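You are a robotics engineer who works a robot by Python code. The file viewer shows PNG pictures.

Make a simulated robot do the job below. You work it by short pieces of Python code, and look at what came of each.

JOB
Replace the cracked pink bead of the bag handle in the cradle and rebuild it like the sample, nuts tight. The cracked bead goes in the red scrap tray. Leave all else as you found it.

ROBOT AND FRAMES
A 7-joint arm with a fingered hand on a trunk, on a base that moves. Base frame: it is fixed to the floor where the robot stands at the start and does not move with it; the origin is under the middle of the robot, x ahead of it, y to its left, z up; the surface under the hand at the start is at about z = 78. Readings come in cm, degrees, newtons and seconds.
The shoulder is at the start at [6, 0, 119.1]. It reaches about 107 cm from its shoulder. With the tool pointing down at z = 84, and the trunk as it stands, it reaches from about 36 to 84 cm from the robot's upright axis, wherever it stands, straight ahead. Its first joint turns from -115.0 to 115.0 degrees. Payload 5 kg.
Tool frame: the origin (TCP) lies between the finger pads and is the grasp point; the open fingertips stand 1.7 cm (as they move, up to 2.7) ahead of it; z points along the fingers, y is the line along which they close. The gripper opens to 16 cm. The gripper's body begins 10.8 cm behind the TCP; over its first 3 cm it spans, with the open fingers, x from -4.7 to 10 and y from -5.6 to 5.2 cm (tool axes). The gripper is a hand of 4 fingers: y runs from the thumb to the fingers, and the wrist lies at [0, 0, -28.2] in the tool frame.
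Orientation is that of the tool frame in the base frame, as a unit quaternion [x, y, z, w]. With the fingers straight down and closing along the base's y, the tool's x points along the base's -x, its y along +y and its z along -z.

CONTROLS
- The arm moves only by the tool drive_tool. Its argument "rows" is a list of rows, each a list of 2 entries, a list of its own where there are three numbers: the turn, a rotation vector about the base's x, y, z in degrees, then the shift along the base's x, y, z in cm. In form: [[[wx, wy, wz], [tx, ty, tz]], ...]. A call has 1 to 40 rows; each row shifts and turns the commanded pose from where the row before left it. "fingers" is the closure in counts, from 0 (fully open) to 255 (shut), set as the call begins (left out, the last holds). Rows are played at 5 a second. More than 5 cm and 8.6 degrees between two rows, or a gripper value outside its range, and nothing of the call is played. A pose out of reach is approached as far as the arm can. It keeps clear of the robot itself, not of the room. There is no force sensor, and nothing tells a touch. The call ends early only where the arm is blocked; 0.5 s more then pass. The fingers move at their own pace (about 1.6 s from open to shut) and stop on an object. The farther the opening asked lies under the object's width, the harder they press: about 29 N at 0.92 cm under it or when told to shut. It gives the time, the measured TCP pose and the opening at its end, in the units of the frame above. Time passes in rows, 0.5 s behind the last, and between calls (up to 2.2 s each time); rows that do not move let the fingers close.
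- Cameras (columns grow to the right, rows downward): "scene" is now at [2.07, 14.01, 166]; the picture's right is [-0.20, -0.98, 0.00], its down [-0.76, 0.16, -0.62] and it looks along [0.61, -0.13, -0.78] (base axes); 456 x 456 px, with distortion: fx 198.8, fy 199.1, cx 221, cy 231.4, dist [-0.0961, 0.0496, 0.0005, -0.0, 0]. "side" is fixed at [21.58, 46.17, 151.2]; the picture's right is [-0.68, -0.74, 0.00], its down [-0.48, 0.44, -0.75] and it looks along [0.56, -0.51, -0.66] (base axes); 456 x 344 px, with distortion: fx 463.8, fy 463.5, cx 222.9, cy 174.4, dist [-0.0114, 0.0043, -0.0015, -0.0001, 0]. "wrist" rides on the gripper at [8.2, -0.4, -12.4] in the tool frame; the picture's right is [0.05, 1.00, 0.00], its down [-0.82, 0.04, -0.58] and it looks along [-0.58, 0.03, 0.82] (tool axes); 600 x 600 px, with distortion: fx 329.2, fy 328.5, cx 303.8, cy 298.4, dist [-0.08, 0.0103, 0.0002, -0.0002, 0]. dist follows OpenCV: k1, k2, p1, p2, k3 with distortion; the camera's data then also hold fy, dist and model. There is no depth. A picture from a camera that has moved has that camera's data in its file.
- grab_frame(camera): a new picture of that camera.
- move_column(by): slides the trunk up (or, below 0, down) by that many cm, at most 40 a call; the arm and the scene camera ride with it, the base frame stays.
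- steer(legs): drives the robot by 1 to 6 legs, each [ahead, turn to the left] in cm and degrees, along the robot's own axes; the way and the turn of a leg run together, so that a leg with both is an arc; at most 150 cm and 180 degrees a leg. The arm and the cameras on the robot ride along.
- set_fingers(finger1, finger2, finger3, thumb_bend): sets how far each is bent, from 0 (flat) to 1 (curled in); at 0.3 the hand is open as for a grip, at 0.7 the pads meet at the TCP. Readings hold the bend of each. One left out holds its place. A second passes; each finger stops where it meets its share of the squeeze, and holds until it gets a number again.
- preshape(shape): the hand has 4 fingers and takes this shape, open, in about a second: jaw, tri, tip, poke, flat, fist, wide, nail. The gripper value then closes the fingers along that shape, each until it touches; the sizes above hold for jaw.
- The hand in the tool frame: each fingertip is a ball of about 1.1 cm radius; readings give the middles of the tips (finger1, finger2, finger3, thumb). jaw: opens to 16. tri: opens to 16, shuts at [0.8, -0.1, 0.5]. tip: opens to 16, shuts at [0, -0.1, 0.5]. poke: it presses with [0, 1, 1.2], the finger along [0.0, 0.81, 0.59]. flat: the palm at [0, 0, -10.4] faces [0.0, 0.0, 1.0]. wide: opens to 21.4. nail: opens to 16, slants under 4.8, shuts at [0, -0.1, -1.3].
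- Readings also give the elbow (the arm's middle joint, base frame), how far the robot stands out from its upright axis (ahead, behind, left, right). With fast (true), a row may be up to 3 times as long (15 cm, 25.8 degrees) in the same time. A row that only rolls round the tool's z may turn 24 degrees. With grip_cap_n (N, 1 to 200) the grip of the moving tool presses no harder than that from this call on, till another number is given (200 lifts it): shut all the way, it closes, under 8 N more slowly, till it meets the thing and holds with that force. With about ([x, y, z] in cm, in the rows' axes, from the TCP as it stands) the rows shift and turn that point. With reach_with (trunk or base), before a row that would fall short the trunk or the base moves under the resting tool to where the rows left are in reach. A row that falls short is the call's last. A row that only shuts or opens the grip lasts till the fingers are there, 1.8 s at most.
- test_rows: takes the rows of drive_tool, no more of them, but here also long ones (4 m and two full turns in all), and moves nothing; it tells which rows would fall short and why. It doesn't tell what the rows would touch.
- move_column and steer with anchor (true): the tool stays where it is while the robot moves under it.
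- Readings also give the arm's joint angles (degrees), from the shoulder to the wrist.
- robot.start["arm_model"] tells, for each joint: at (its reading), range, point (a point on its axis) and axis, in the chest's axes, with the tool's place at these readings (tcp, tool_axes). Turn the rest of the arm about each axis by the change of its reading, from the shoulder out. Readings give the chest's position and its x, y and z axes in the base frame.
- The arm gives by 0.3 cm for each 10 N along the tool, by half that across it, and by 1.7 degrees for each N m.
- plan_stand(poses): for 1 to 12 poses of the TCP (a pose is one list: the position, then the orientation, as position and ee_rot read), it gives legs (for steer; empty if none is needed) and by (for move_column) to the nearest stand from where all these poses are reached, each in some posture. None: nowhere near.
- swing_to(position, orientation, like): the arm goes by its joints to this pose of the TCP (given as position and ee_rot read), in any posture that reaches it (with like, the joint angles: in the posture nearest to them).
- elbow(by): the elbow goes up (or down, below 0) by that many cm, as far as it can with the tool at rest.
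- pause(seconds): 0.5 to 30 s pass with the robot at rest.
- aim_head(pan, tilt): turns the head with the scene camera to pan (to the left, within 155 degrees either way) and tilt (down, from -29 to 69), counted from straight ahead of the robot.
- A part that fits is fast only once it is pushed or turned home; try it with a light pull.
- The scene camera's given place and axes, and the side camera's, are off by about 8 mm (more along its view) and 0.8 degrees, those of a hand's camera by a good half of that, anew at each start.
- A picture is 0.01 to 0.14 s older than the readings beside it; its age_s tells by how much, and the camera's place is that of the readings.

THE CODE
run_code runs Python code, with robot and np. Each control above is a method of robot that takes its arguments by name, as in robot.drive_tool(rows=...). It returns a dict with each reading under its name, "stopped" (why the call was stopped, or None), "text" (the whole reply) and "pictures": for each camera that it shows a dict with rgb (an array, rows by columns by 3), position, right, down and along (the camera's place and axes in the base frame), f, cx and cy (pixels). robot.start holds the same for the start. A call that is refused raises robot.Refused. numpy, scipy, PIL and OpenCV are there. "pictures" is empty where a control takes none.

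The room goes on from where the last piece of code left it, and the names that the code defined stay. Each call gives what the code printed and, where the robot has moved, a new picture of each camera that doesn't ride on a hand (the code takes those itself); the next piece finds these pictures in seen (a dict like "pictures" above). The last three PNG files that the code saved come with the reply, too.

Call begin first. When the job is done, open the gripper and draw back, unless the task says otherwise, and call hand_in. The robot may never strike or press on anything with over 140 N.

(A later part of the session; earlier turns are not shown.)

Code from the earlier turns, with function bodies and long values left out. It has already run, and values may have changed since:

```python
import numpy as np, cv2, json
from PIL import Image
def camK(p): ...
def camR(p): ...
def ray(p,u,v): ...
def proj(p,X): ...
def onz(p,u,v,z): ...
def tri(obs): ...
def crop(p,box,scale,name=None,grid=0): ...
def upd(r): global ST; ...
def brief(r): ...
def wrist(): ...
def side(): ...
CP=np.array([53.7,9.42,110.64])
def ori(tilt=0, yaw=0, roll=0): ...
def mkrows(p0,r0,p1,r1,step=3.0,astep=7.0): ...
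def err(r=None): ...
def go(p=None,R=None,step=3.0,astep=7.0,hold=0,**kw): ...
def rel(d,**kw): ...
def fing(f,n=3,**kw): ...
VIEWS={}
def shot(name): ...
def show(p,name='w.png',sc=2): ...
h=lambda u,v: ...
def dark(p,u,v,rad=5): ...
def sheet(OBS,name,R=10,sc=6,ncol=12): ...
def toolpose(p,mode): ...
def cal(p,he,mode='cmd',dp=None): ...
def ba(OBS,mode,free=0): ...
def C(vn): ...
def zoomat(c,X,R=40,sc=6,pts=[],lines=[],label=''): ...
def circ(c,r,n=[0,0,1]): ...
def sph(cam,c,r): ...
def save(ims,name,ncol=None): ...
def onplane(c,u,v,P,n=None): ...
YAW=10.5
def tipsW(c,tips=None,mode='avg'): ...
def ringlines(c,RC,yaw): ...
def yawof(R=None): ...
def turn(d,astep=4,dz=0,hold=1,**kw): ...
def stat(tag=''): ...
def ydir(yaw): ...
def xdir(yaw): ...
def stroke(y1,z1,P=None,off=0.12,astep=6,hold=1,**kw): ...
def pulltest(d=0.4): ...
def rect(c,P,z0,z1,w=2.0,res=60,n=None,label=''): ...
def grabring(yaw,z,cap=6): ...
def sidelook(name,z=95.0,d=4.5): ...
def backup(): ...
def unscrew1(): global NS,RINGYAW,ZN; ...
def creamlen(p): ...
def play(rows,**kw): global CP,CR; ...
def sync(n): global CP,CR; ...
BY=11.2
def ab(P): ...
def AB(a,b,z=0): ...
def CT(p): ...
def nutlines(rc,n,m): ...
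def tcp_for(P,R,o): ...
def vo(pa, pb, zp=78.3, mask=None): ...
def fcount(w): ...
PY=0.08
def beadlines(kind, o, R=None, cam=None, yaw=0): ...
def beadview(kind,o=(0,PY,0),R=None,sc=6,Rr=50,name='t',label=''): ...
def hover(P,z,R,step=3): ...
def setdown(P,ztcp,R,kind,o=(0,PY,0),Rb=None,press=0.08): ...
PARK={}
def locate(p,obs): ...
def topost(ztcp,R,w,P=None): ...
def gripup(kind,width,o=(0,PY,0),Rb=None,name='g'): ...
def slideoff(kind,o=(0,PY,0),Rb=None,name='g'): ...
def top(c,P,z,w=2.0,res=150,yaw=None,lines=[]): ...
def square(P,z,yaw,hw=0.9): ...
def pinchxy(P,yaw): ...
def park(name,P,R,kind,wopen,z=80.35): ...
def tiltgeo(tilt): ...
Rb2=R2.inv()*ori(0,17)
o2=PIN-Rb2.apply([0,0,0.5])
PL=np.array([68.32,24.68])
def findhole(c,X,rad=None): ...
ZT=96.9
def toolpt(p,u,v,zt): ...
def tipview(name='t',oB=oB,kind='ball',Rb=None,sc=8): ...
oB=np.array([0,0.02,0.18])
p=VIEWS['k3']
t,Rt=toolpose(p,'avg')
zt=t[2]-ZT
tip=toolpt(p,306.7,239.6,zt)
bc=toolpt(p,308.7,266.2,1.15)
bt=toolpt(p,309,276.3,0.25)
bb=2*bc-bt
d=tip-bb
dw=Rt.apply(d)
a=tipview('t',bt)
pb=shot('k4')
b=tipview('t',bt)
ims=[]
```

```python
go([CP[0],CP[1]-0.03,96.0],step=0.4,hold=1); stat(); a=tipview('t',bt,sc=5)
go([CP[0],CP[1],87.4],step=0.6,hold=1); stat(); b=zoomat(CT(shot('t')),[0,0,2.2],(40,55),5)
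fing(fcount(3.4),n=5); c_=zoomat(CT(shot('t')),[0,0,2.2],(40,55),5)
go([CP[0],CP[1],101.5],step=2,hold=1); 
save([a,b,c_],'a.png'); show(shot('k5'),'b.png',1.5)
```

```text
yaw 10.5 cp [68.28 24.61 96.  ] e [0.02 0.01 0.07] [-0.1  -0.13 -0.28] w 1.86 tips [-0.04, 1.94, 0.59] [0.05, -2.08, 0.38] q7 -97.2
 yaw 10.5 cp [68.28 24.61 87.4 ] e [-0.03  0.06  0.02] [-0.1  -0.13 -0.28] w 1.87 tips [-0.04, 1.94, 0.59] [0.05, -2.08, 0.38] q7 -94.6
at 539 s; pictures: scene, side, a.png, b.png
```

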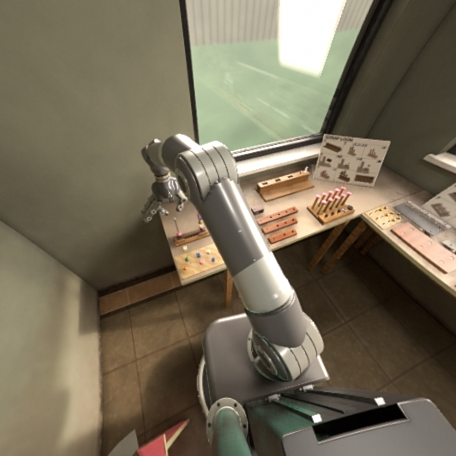

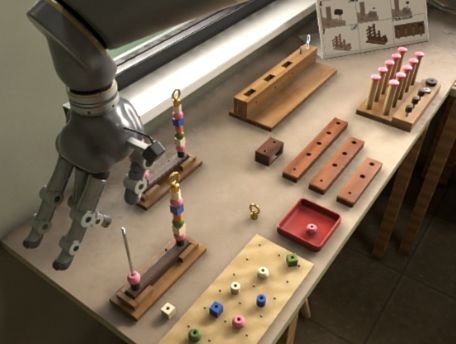

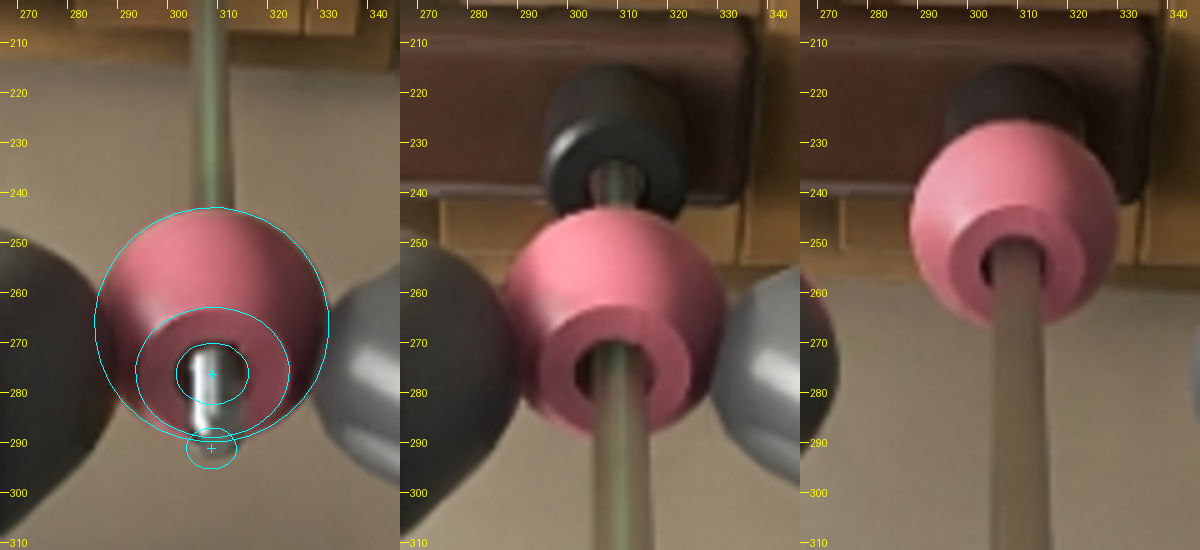

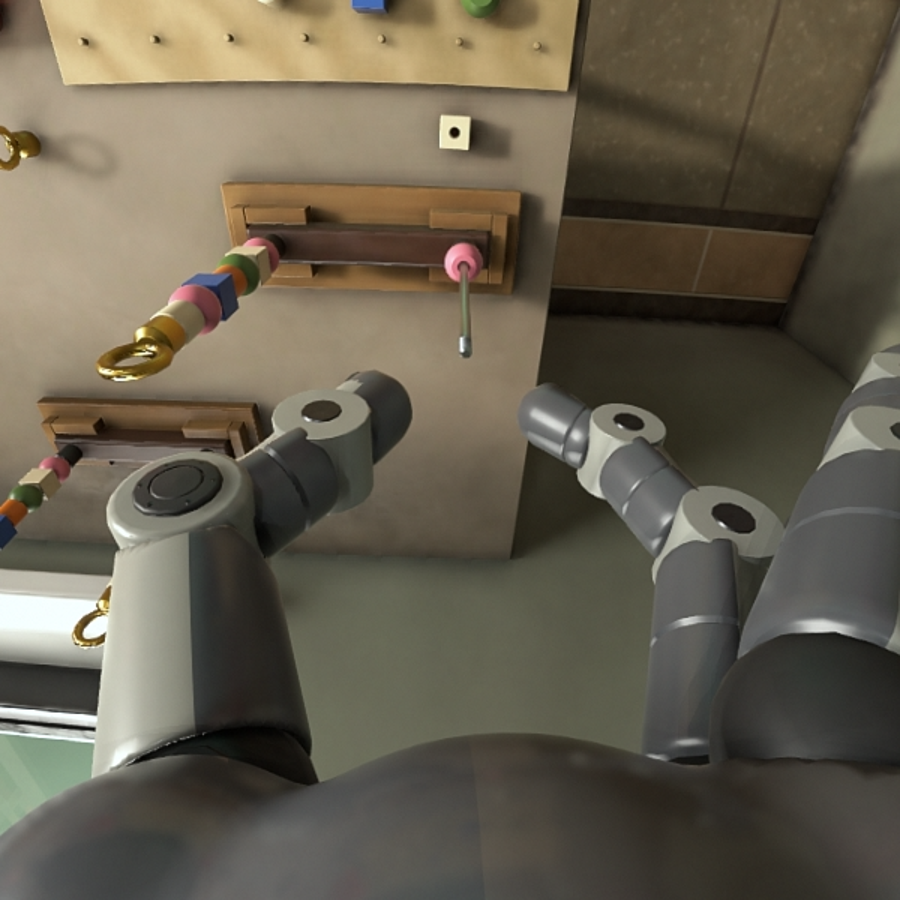

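```python
Pk,Rk=PARK['cream_cube']; Pk=Pk-0.1*ydir(BY)
go([Pk[0],Pk[1],101.5],Rk,astep=5,fingers=fcount(2.9)); go([Pk[0],Pk[1],84],step=2.5); go(Pk+[0,0,1],step=1); go(Pk+[0,0,0.02],step=0.35,hold=2); stat()
o2b=o2+Rb2.apply([0,0,0.18])
save([beadview('cube',o2b,Rb2,sc=8)],'a.png')
```

```text
yaw 11.2 cp [61.62 22.48 79.74] e [0.2  0.06 0.3 ] [-0.27 -0.12  0.15] w 2.81 tips [0.0, 2.47, 0.57] [0.03, -2.75, 0.4] q7 -60.3
at 545 s; pictures: scene, side, a.png
```

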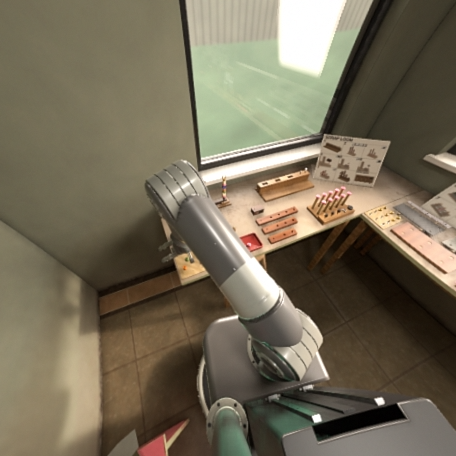

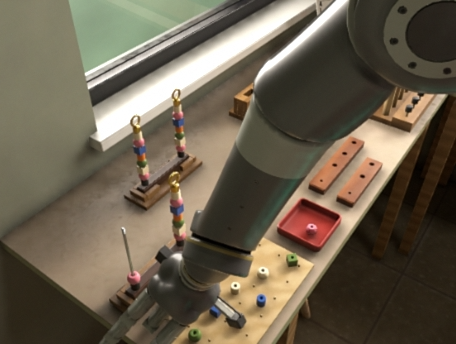

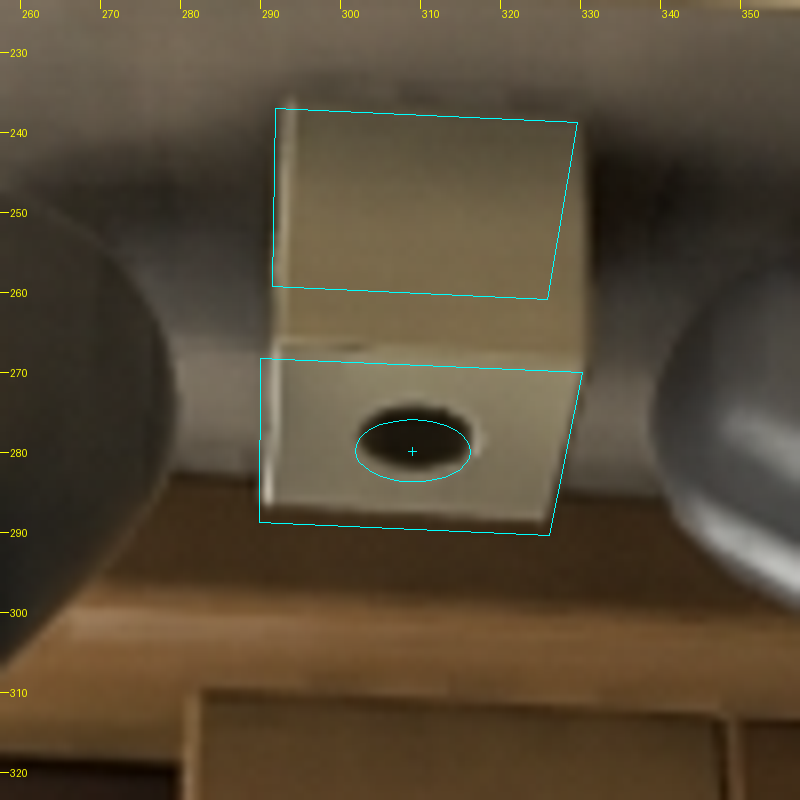

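```python
o2b=o2+Rb2.apply([0,0,0.25])
fing(fcount(1.1),n=7,grip_cap_n=5); stat(); a=beadview('cube',o2b,Rb2)
rel([0,0,2],step=0.4,hold=1); stat(); b=beadview('cube',o2b,Rb2,name='k6'); save([a,b],'a.png')
```

```text
yaw 11.2 cp [61.62 22.48 79.74] e [ 0.15 -0.1   0.26] [-0.37 -0.24  0.12] w 1.62 tips [-0.02, 1.54, 0.63] [0.02, -2.25, 0.41] q7 -60.3
 yaw 11.2 cp [61.62 22.48 81.74] e [ 0.16 -0.06  0.04] [-0.03 -0.07  0.08] w 1.61 tips [-0.08, 1.66, 0.61] [-0.03, -2.18, 0.43] q7 -60.9
at 548 s; pictures: scene, side, a.png
```

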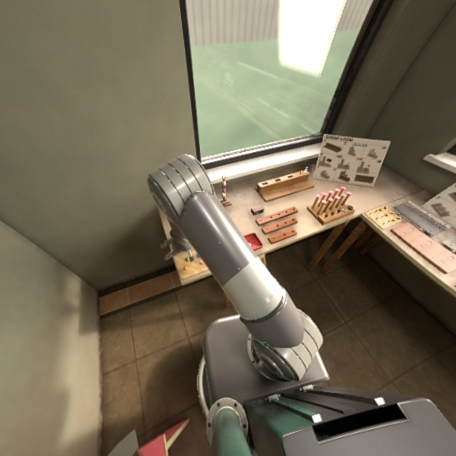

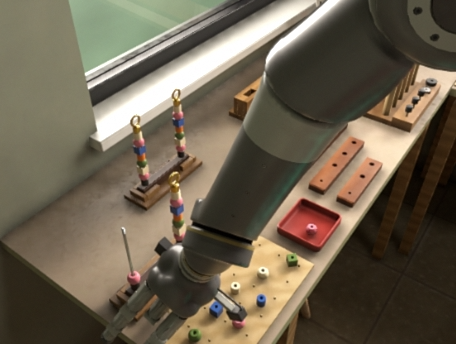

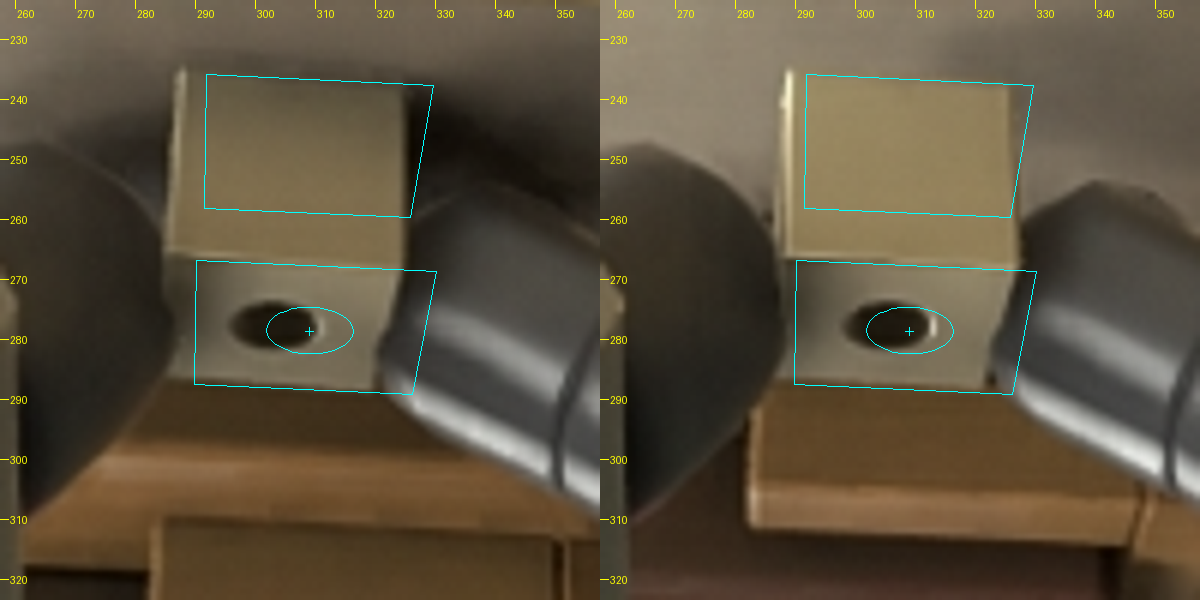

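```python
crop(VIEWS['k5'],(290,210,330,250),15,'b.png',5)
R2=ori(25,YAW); o2c=o2+Rb2.apply([0.08,-0.2,0.25])
PL=np.array([68.27,24.74])
go([CP[0],CP[1],102],step=3); Tq=tcp_for([*PL,ZT+1.8+1.3],R2,o2c); go([Tq[0],Tq[1],102],R2); go(Tq,step=0.7,hold=2); stat()
save([tipview('k7',o2c,'cube',Rb2)],'a.png')
```

```text
yaw 10.5 cp [ 68.12  24.83 100.21] e [ 0.04 -0.    0.01] [-0.04 -0.06  0.31] w 1.54 tips [-0.08, 1.66, 0.61] [-0.03, -2.18, 0.43] q7 -76.1
at 552 s; pictures: scene, side, b.png, a.png
```

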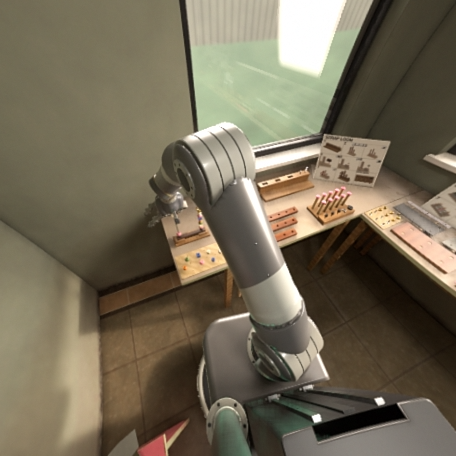

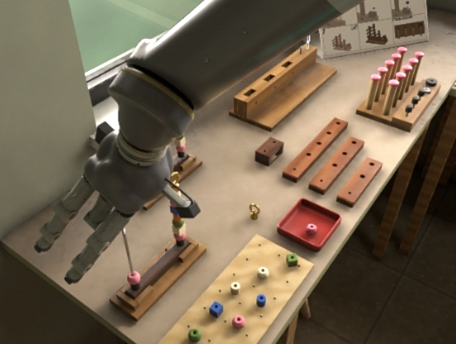

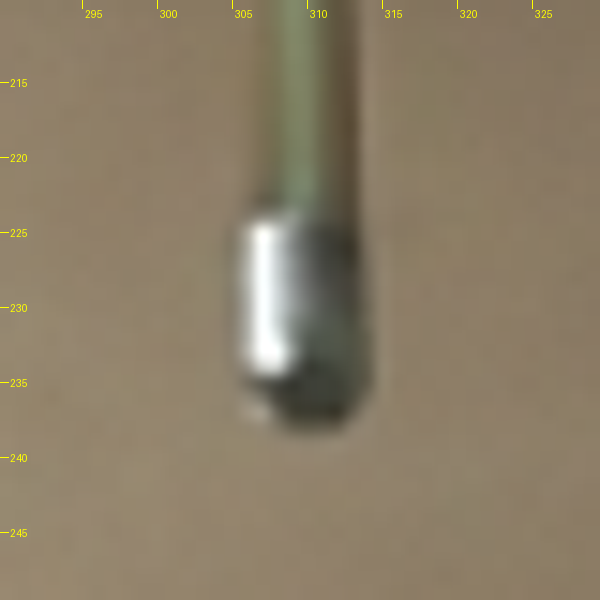

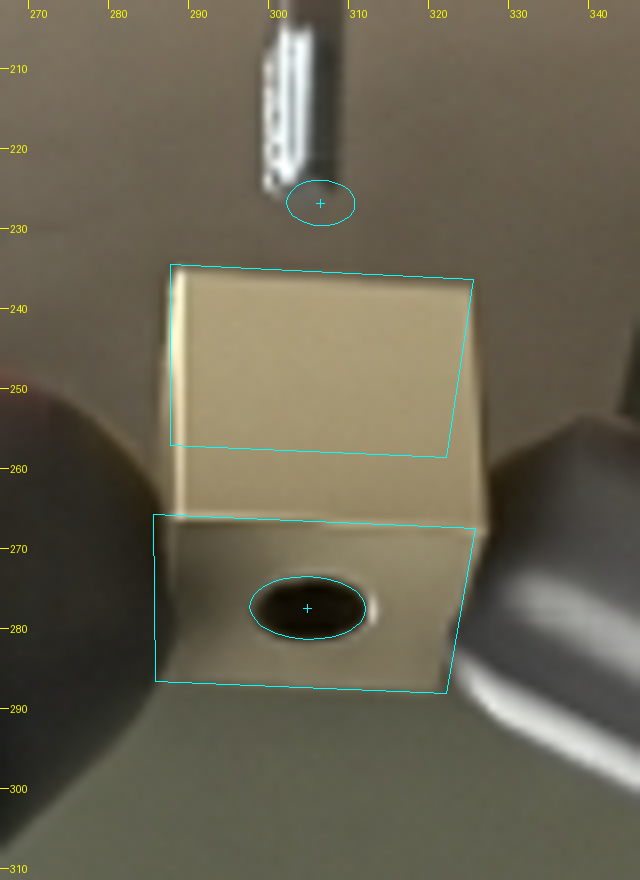

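```python
obs={'k3':(306.7,239.6),'k5':(309.9,235.3),'k7':(304.2,225.0),'g1':(310.8,230.2),'g2':(309,234.7),'r1':(307.6,252.3),'r2':(304.5,313)}
X,e=tri([(C(k),*v) for k,v in obs.items()]); print(X,np.array(e))
for k,v in obs.items(): print(k,onz(C(k),*v,X[2]),onplane(C(k),*v,X))
```

```text
[68.24 24.67 96.89] [0.02 0.09 0.09 0.06 0.07 0.09 0.04]
k3 [68.22 24.68 96.89] [68.24 24.69 96.85]
k5 [68.21 24.76 96.89] [68.22 24.76 96.88]
k7 [68.17 24.59 96.89] [68.26 24.61 96.81]
g1 [68.38 24.72 96.89] [68.24 24.69 96.96]
g2 [68.18 24.6  96.89] [68.26 24.63 96.82]
r1 [68.33 24.71 96.89] [68.24 24.69 97.08]
r2 [68.16 24.61 96.89] [68.25 24.63 96.9 ]
at 552 s; pictures: none, as the robot has not moved
```

```python
PL=np.array([68.24,24.68]); ZT=96.88
def insert(o,kind,Rb=None,steps=(0.3,0.3,0.3)):
    ims=[]
    for s in steps:
        rel([0,0,-s],step=0.3,hold=1); stat(); ims.append(tipview('t',o,kind,Rb,sc=5))
        if err()[0][2]>0.3: print('blocked?'); break
    return ims
rel(-0.12*ydir(YAW)-0.05*xdir(YAW)+[0,0,-1.0],step=0.35,hold=1); stat()
save([tipview('t',o2c,'cube',Rb2)],'a.png')
```

```text
yaw 10.5 cp [68.09 24.7  99.21] e [0.04 0.05 0.05] [-0.13 -0.07  0.17] w 1.54 tips [-0.08, 1.66, 0.61] [-0.03, -2.18, 0.43] q7 -75.5
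at 553 s; pictures: scene, side, a.png
```

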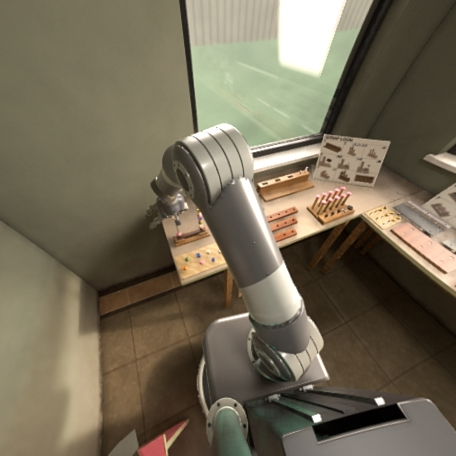

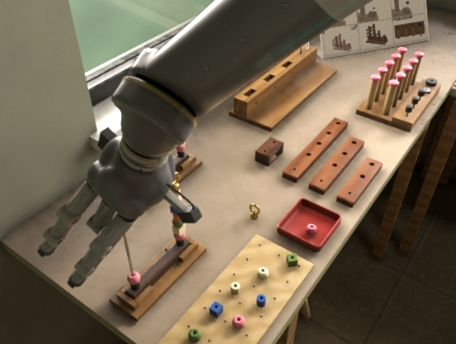

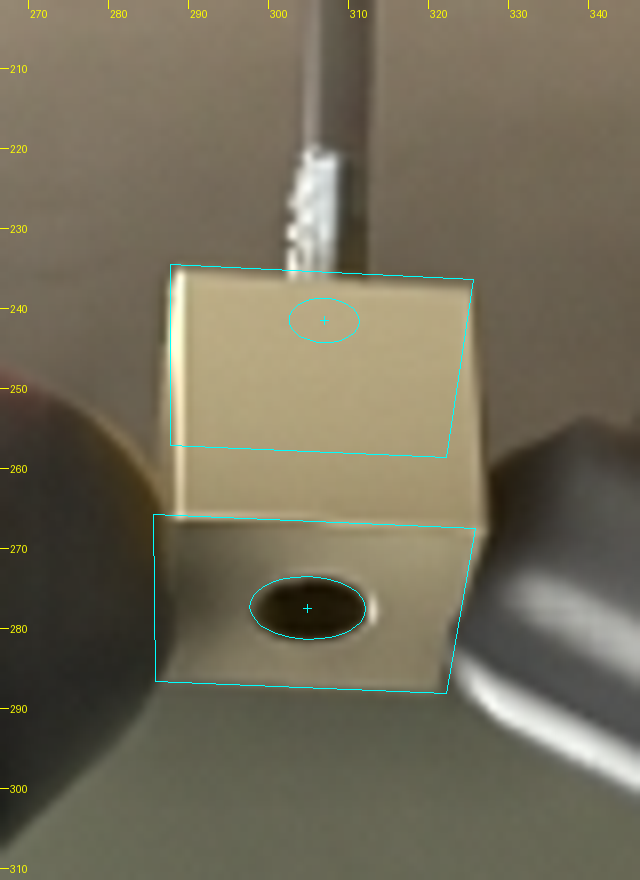

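```python
save(insert(o2c,'cube',Rb2,(0.35,0.3,0.3,0.3)),'a.png')
```

```text
yaw 10.5 cp [68.09 24.7  98.86] e [0.08 0.11 0.05] [-0.14  0.05  0.17] w 1.54 tips [-0.08, 1.66, 0.61] [-0.03, -2.18, 0.43] q7 -75.3
 yaw 10.5 cp [68.09 24.7  98.56] e [ 0.02  0.06 -0.04] [-0.05  0.05  0.31] w 1.54 tips [-0.08, 1.66, 0.61] [-0.03, -2.18, 0.43] q7 -75.0
 yaw 10.5 cp [68.09 24.7  98.26] e [ 0.    0.11 -0.1 ] [-0.05  0.05  0.31] w 1.49 tips [0.01, 1.41, 0.6] [-0.08, -2.31, 0.43] q7 -74.8
 yaw 10.5 cp [68.09 24.7  97.96] e [0.1  0.01 0.03] [-0.16 -0.07 -0.19] w 1.48 tips [0.01, 1.41, 0.6] [-0.08, -2.31, 0.43] q7 -74.2
at 556 s; pictures: scene, side, a.png
```

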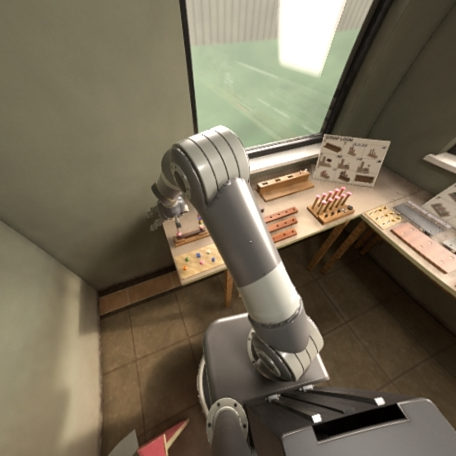

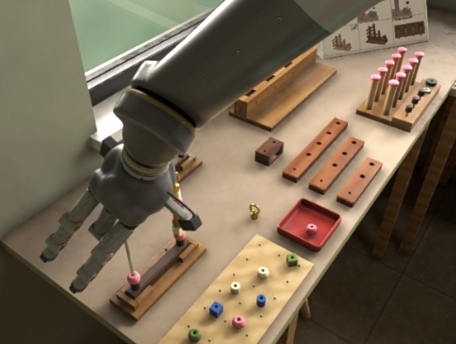

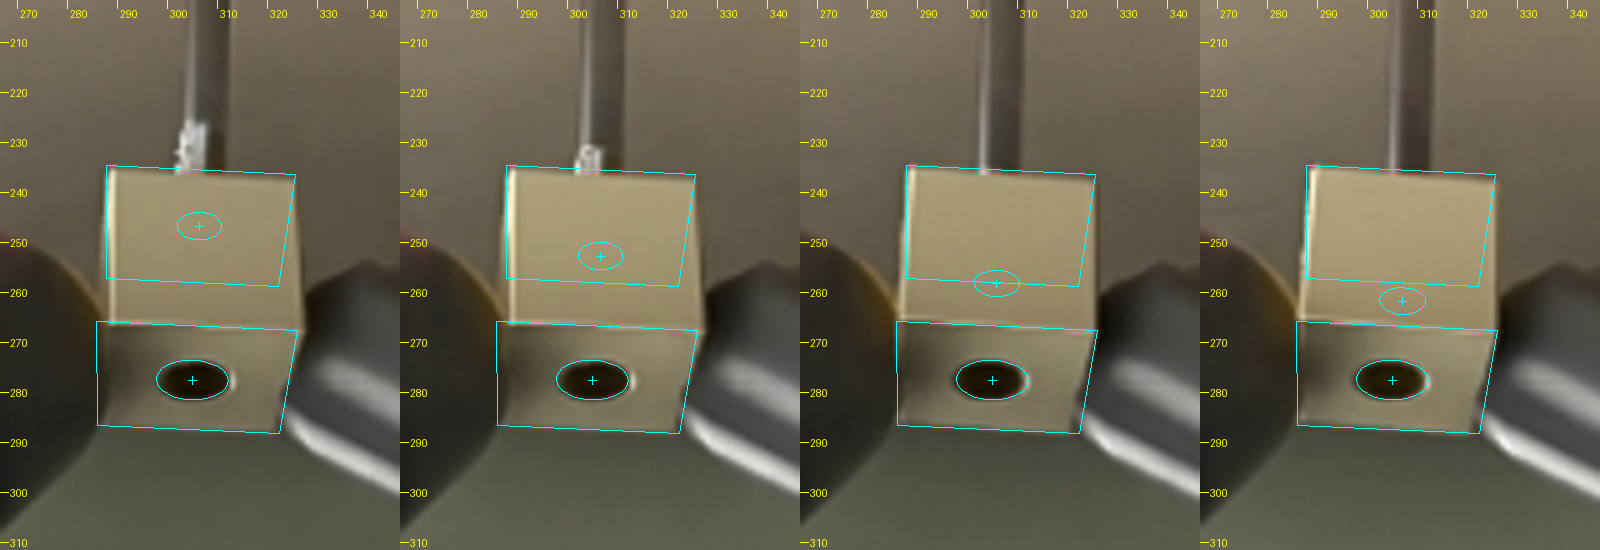

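```python
go([CP[0],CP[1],96.0],step=0.4,hold=1); stat(); a=tipview('t',o2c,'cube',Rb2,sc=5)
assert err()[0][2]<0.3
go([CP[0],CP[1],87.1],step=0.6,hold=1); stat(); b=zoomat(CT(shot('t')),[0,0,2.2],(40,55),5)
fing(fcount(3.3),n=5); c_=zoomat(CT(shot('t')),[0,0,2.2],(40,55),5)
go([CP[0],CP[1],101.5],step=2)
def topark(name,w,kind):
    Pk,Rk=PARK[name]
    go([Pk[0],Pk[1],101.5],Rk,astep=6,fingers=fcount(w)); go([Pk[0],Pk[1],84],step=3); go([Pk[0],Pk[1],81.2],step=1); go([Pk[0],Pk[1],80.55],step=0.33,hold=2); stat()
    return beadview(kind,[0,PY,0.27],sc=8)
oB=np.array([0,PY,0.27])
save([a,b,c_],'a.png'); save([topark('green',3.3,'ball')],'b.png')
```

```text
yaw 10.5 cp [68.09 24.7  96.  ] e [-0.07  0.09  0.03] [-0.16 -0.07 -0.19] w 1.48 tips [0.01, 1.41, 0.6] [-0.08, -2.31, 0.43] q7 -72.8
 yaw 10.5 cp [68.09 24.7  87.1 ] e [-0.04  0.19 -0.03] [-0.05 -0.06 -0.16] w 1.49 tips [-0.02, 1.59, 0.68] [0.03, -2.22, 0.32] q7 -67.5
 yaw 11.2 cp [54.8  22.23 80.55] e [0.04 0.07 0.09] [-0.22 -0.14 -0.06] w 3.21 tips [-0.04, 2.74, 0.71] [-0.03, -3.03, 0.42] q7 -83.9
at 570 s; pictures: scene, side, a.png, b.png
```

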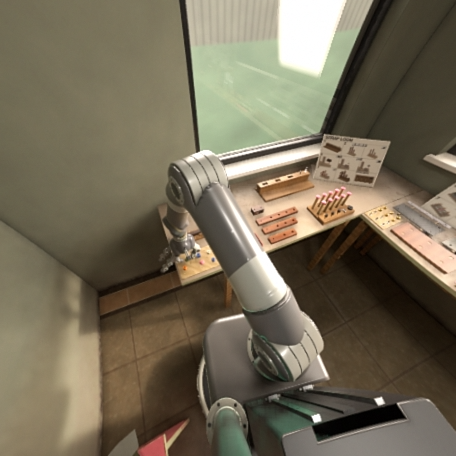

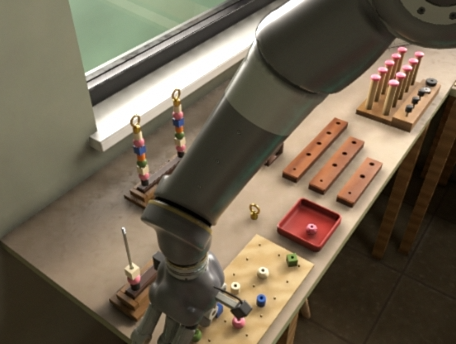

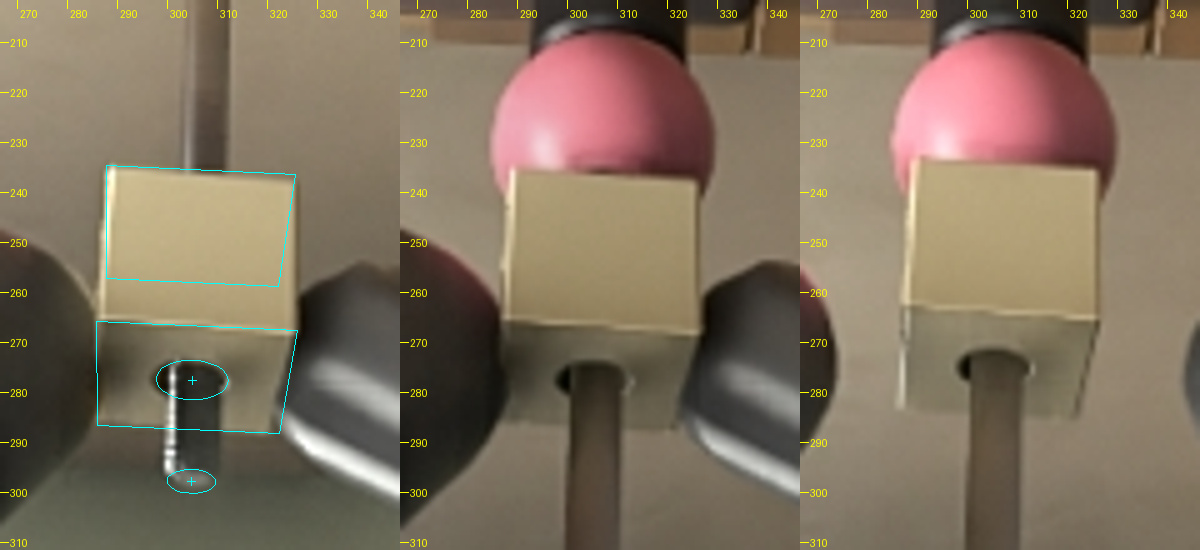

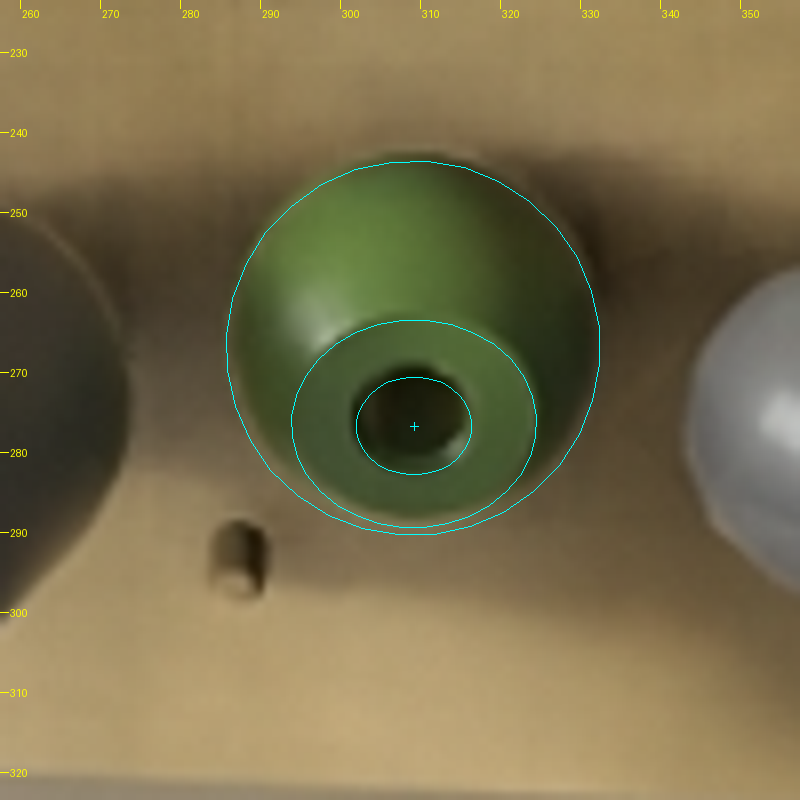

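```python
def pick(kind,width,dz=-0.13,d=(0,0),o=(0,PY,0.22)):
    rel(d[0]*xdir(BY)+d[1]*ydir(BY)+[0,0,dz],hold=1); fing(fcount(width-0.7),n=7,grip_cap_n=5); stat(); a=beadview(kind,o,sc=5,Rr=(40) )
    rel([0,0,2.5],step=0.5,hold=1); b=beadview(kind,o,sc=5,Rr=40)
    save([a,b],'b.png')
def overrod(kind,o,name):
    go([CP[0],CP[1],102.5],step=3); Tq=tcp_for([*PL,ZT+1.8+2.2],ori(0,YAW),o); go([Tq[0],Tq[1],102.5],ori(0,YAW),step=2.5); go(Tq,step=0.5,hold=2); stat()
    save([tipview(name,o,kind)],'a.png')
pick('ball',2.3); oB=np.array([0,PY,0.24]); overrod('ball',oB,'k8')
```

```text
yaw 11.2 cp [54.8  22.23 80.42] e [-0.03  0.21  0.04] [-0.34 -0.15 -0.06] w 1.95 tips [0.05, 1.76, 0.51] [-0.02, -2.25, 0.41] q7 -83.8
 yaw 10.5 cp [ 68.26  24.6  101.12] e [ 0.01  0.18 -0.06] [-0.35  0.08  0.17] w 1.94 tips [0.05, 1.76, 0.51] [-0.02, -2.25, 0.41] q7 -100.1
at 578 s; pictures: scene, side, b.png, a.png
```

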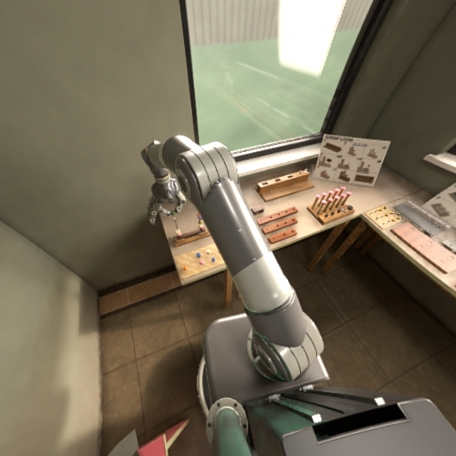

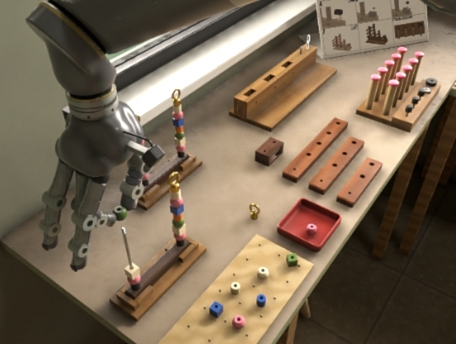

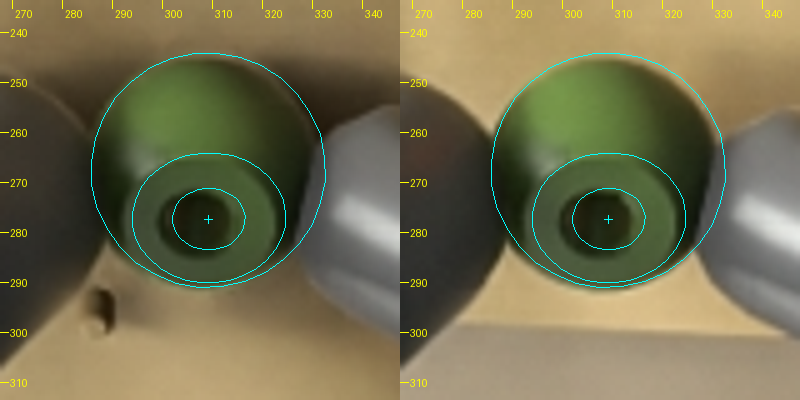

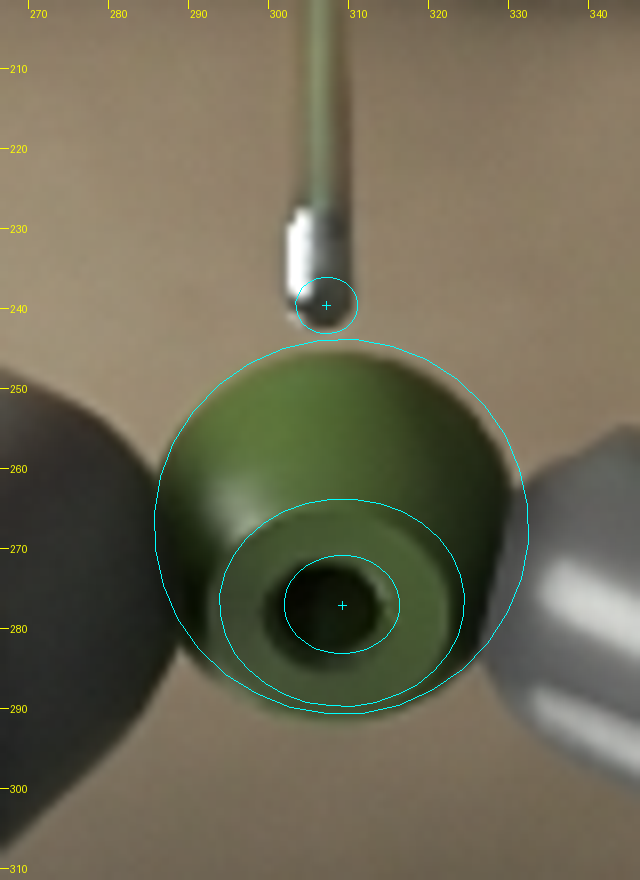

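```python
def align(name,tipuv,topuv,ztop,kind,ctruv=None,botuv=None):
    p=VIEWS[name]; t,Rt=toolpose(p,'avg')
    tip=toolpt(p,*tipuv,t[2]-ZT); bt=toolpt(p,*topuv,ztop)
    if ctruv is not None: bc=toolpt(p,*ctruv,ztop+0.9); bb=2*bc-bt
    elif botuv is not None: bb=toolpt(p,*botuv,ztop+1.8)
    else: bb=bt+[0,0,1.8]
    d=tip-bb; gap=d[2]; d[2]=0; print('tip',tip,'top',bt,'bottom',bb,'d',d,'gap',gap)
    rel(Rt.apply(d)+[0,0,-(gap-0.3)],step=0.4,hold=1); stat()
    save([tipview('t',bt,kind)],'a.png'); return bt
bt=align('k8',(306.5,239.6),(307.5,278.2),0.19,'ball',ctruv=(307.8,268.4))
```

```text
tip [ 0.02 -0.05  4.21] top [-0.03 -0.    0.19] bottom [-0.03  0.03  1.99] d [ 0.05 -0.08  0.  ] gap 2.2189999999999444
 yaw 10.5 cp [68.23 24.51 99.2 ] e [ 0.12  0.1  -0.1 ] [-0.36  0.19  0.17] w 1.94 tips [0.05, 1.76, 0.51] [-0.02, -2.25, 0.41] q7 -99.3
at 580 s; pictures: scene, side, a.png
```

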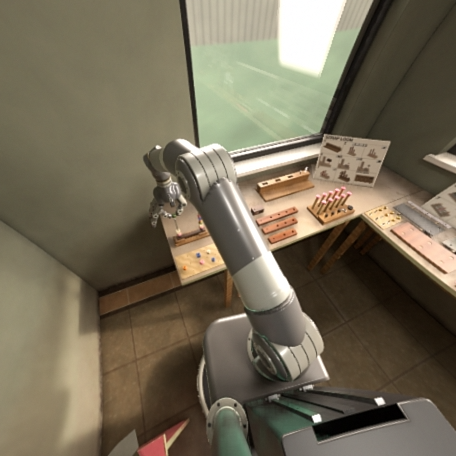

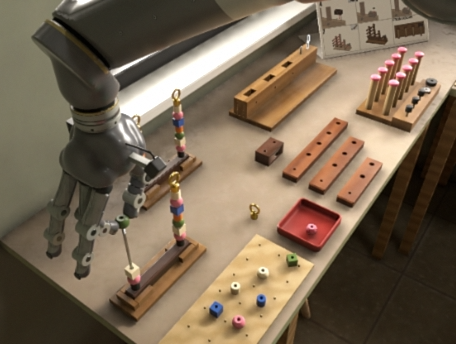

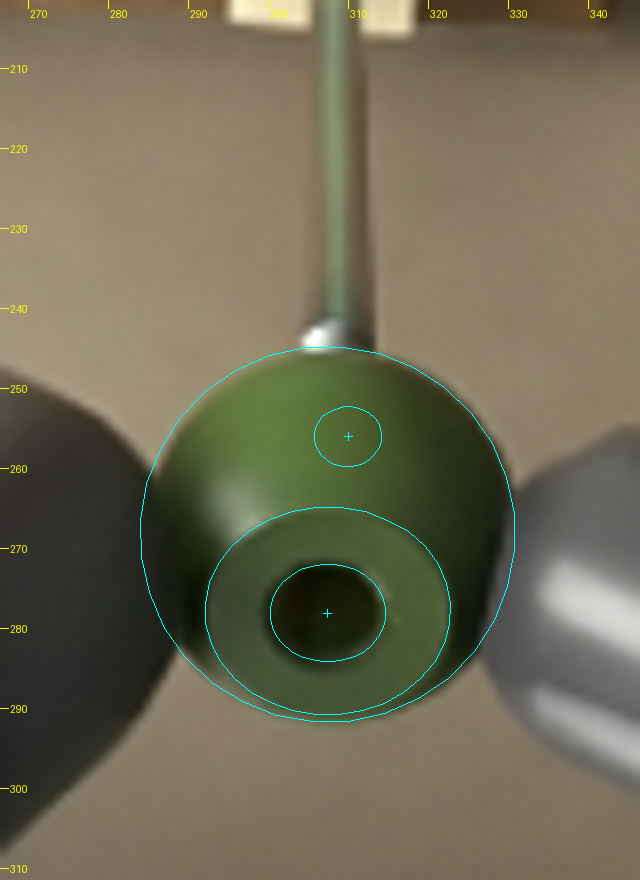

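```python
rel(0.03*ydir(YAW)+[0,0,-0.1]); save(insert(bt,'ball',None,(0.25,0.3,0.3,0.3)),'a.png')
```

```text
yaw 10.5 cp [68.22 24.54 98.85] e [ 0.01  0.17 -0.08] [-0.36  0.19  0.17] w 1.94 tips [0.05, 1.76, 0.51] [-0.02, -2.25, 0.41] q7 -99.0
 yaw 10.5 cp [68.22 24.54 98.55] e [-0.02  0.15  0.08] [-0.36  0.19  0.17] w 1.94 tips [0.05, 1.76, 0.51] [-0.02, -2.25, 0.41] q7 -98.9
 yaw 10.5 cp [68.22 24.54 98.25] e [-0.15  0.12  0.09] [-0.36  0.19  0.17] w 1.94 tips [0.05, 1.76, 0.51] [-0.02, -2.25, 0.41] q7 -98.7
 yaw 10.5 cp [68.22 24.54 97.95] e [ 0.01 -0.05  0.06] [-0.35  0.08  0.17] w 1.94 tips [0.05, 1.76, 0.51] [-0.02, -2.25, 0.41] q7 -98.7
at 582 s; pictures: scene, side, a.png
```

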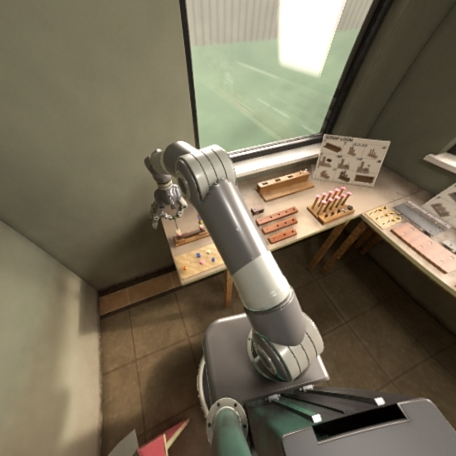

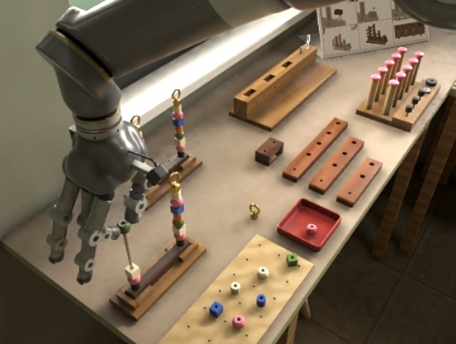

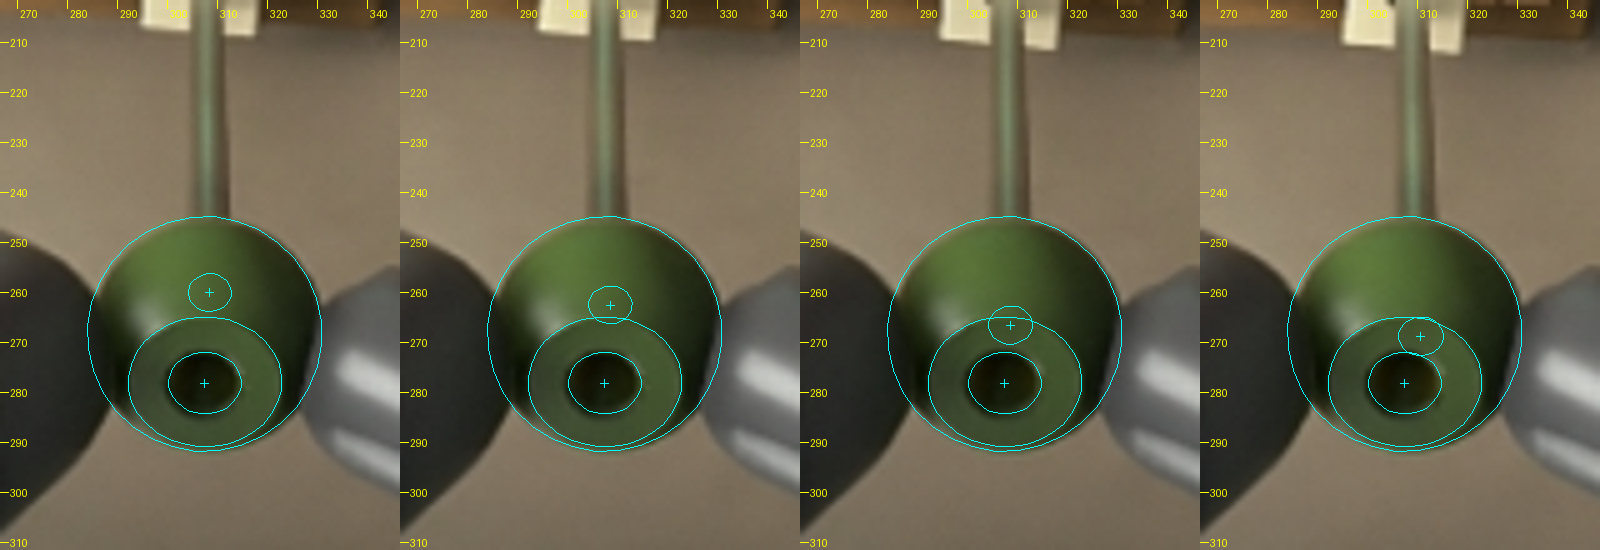

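```python
def seat(o,kind,ztop):
    go([CP[0],CP[1]+0.04,96.3],step=0.4,hold=1); stat(); a=tipview('t',o,kind,sc=5)
    assert err()[0][2]<0.3
    go([CP[0],CP[1],ztop+o[2]+0.2],step=0.6,hold=1); stat(); b=zoomat(CT(shot('t')),[0,0,2.2],(40,55),5)
    fing(fcount(3.3),n=5); c_=zoomat(CT(shot('t')),[0,0,2.2],(40,55),5)
    go([CP[0],CP[1],101.5],step=2); save([a,b,c_],'a.png')
seat(bt,'ball',88.52)
save([topark('orange',2.8,'cyl')],'b.png')
```

```text
yaw 10.5 cp [68.22 24.58 96.3 ] e [-0.1   0.17 -0.12] [-0.35  0.08  0.17] w 1.94 tips [0.05, 1.76, 0.51] [-0.02, -2.25, 0.41] q7 -97.9
 yaw 10.5 cp [68.22 24.58 88.91] e [-0.09  0.1  -0.03] [-0.36  0.19  0.17] w 1.94 tips [0.05, 1.76, 0.51] [-0.02, -2.25, 0.41] q7 -94.8
 yaw 11.2 cp [50.48 20.86 80.55] e [ 0.26 -0.17  1.03] [ 0.95 -0.37  0.05] w 2.63 tips [0.03, 1.84, 0.47] [-0.08, -2.64, 0.42] q7 -82.9
at 596 s; pictures: scene, side, a.png, b.png
```

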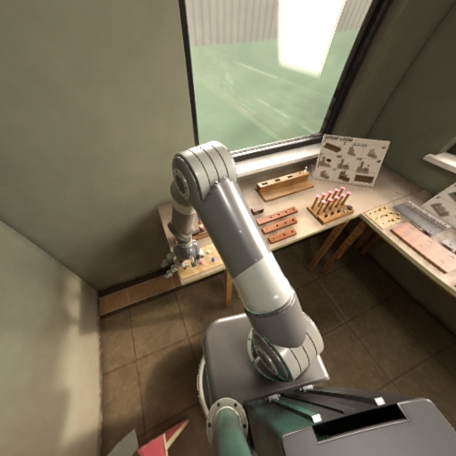

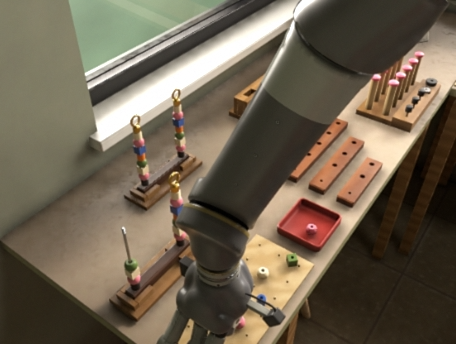

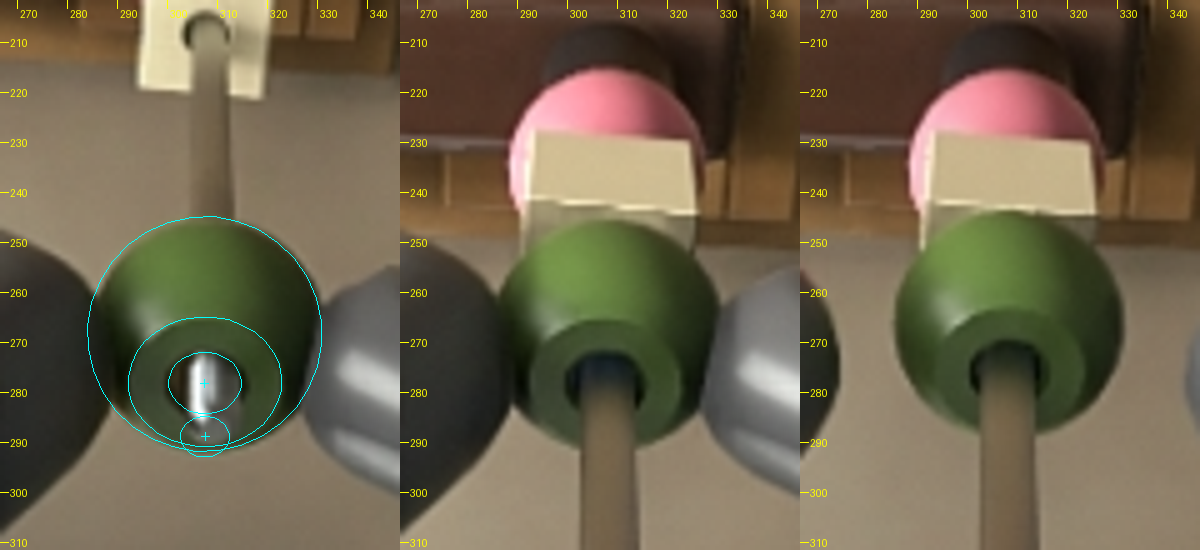

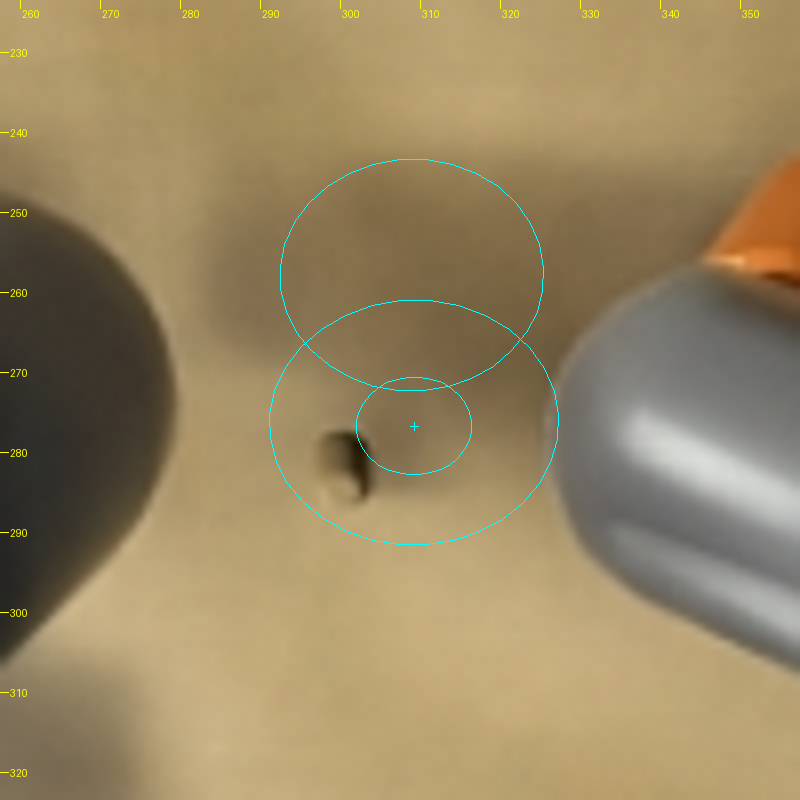

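```python
shot('m1'); show(VIEWS['m1'],'a.png',1.5)
rel([0,0,1.5],step=0.15,hold=1); stat(); rel([0,0,3],step=0.6,hold=2); stat()
shot('m2'); show(VIEWS['m2'],'b.png',1.5)
a=np.hstack([np.array(crop(VIEWS[k],(200,150,500,350),2)) for k in ['park_orange','park_green','m2']]); Image.fromarray(a).save('c.png')
```

```text
yaw 11.2 cp [50.48 20.86 82.05] e [ 0.06 -0.05  0.16] [ 0.01 -0.12 -0.06] w 2.76 tips [-0.01, 2.67, 0.71] [-0.08, -2.64, 0.42] q7 -82.0
 yaw 11.2 cp [50.48 20.86 85.05] e [0.04 0.19 0.12] [-0.1  -0.24  0.05] w 2.75 tips [-0.05, 2.64, 0.73] [-0.08, -2.64, 0.42] q7 -82.6
at 601 s; pictures: scene, side, a.png, b.png, c.png
```

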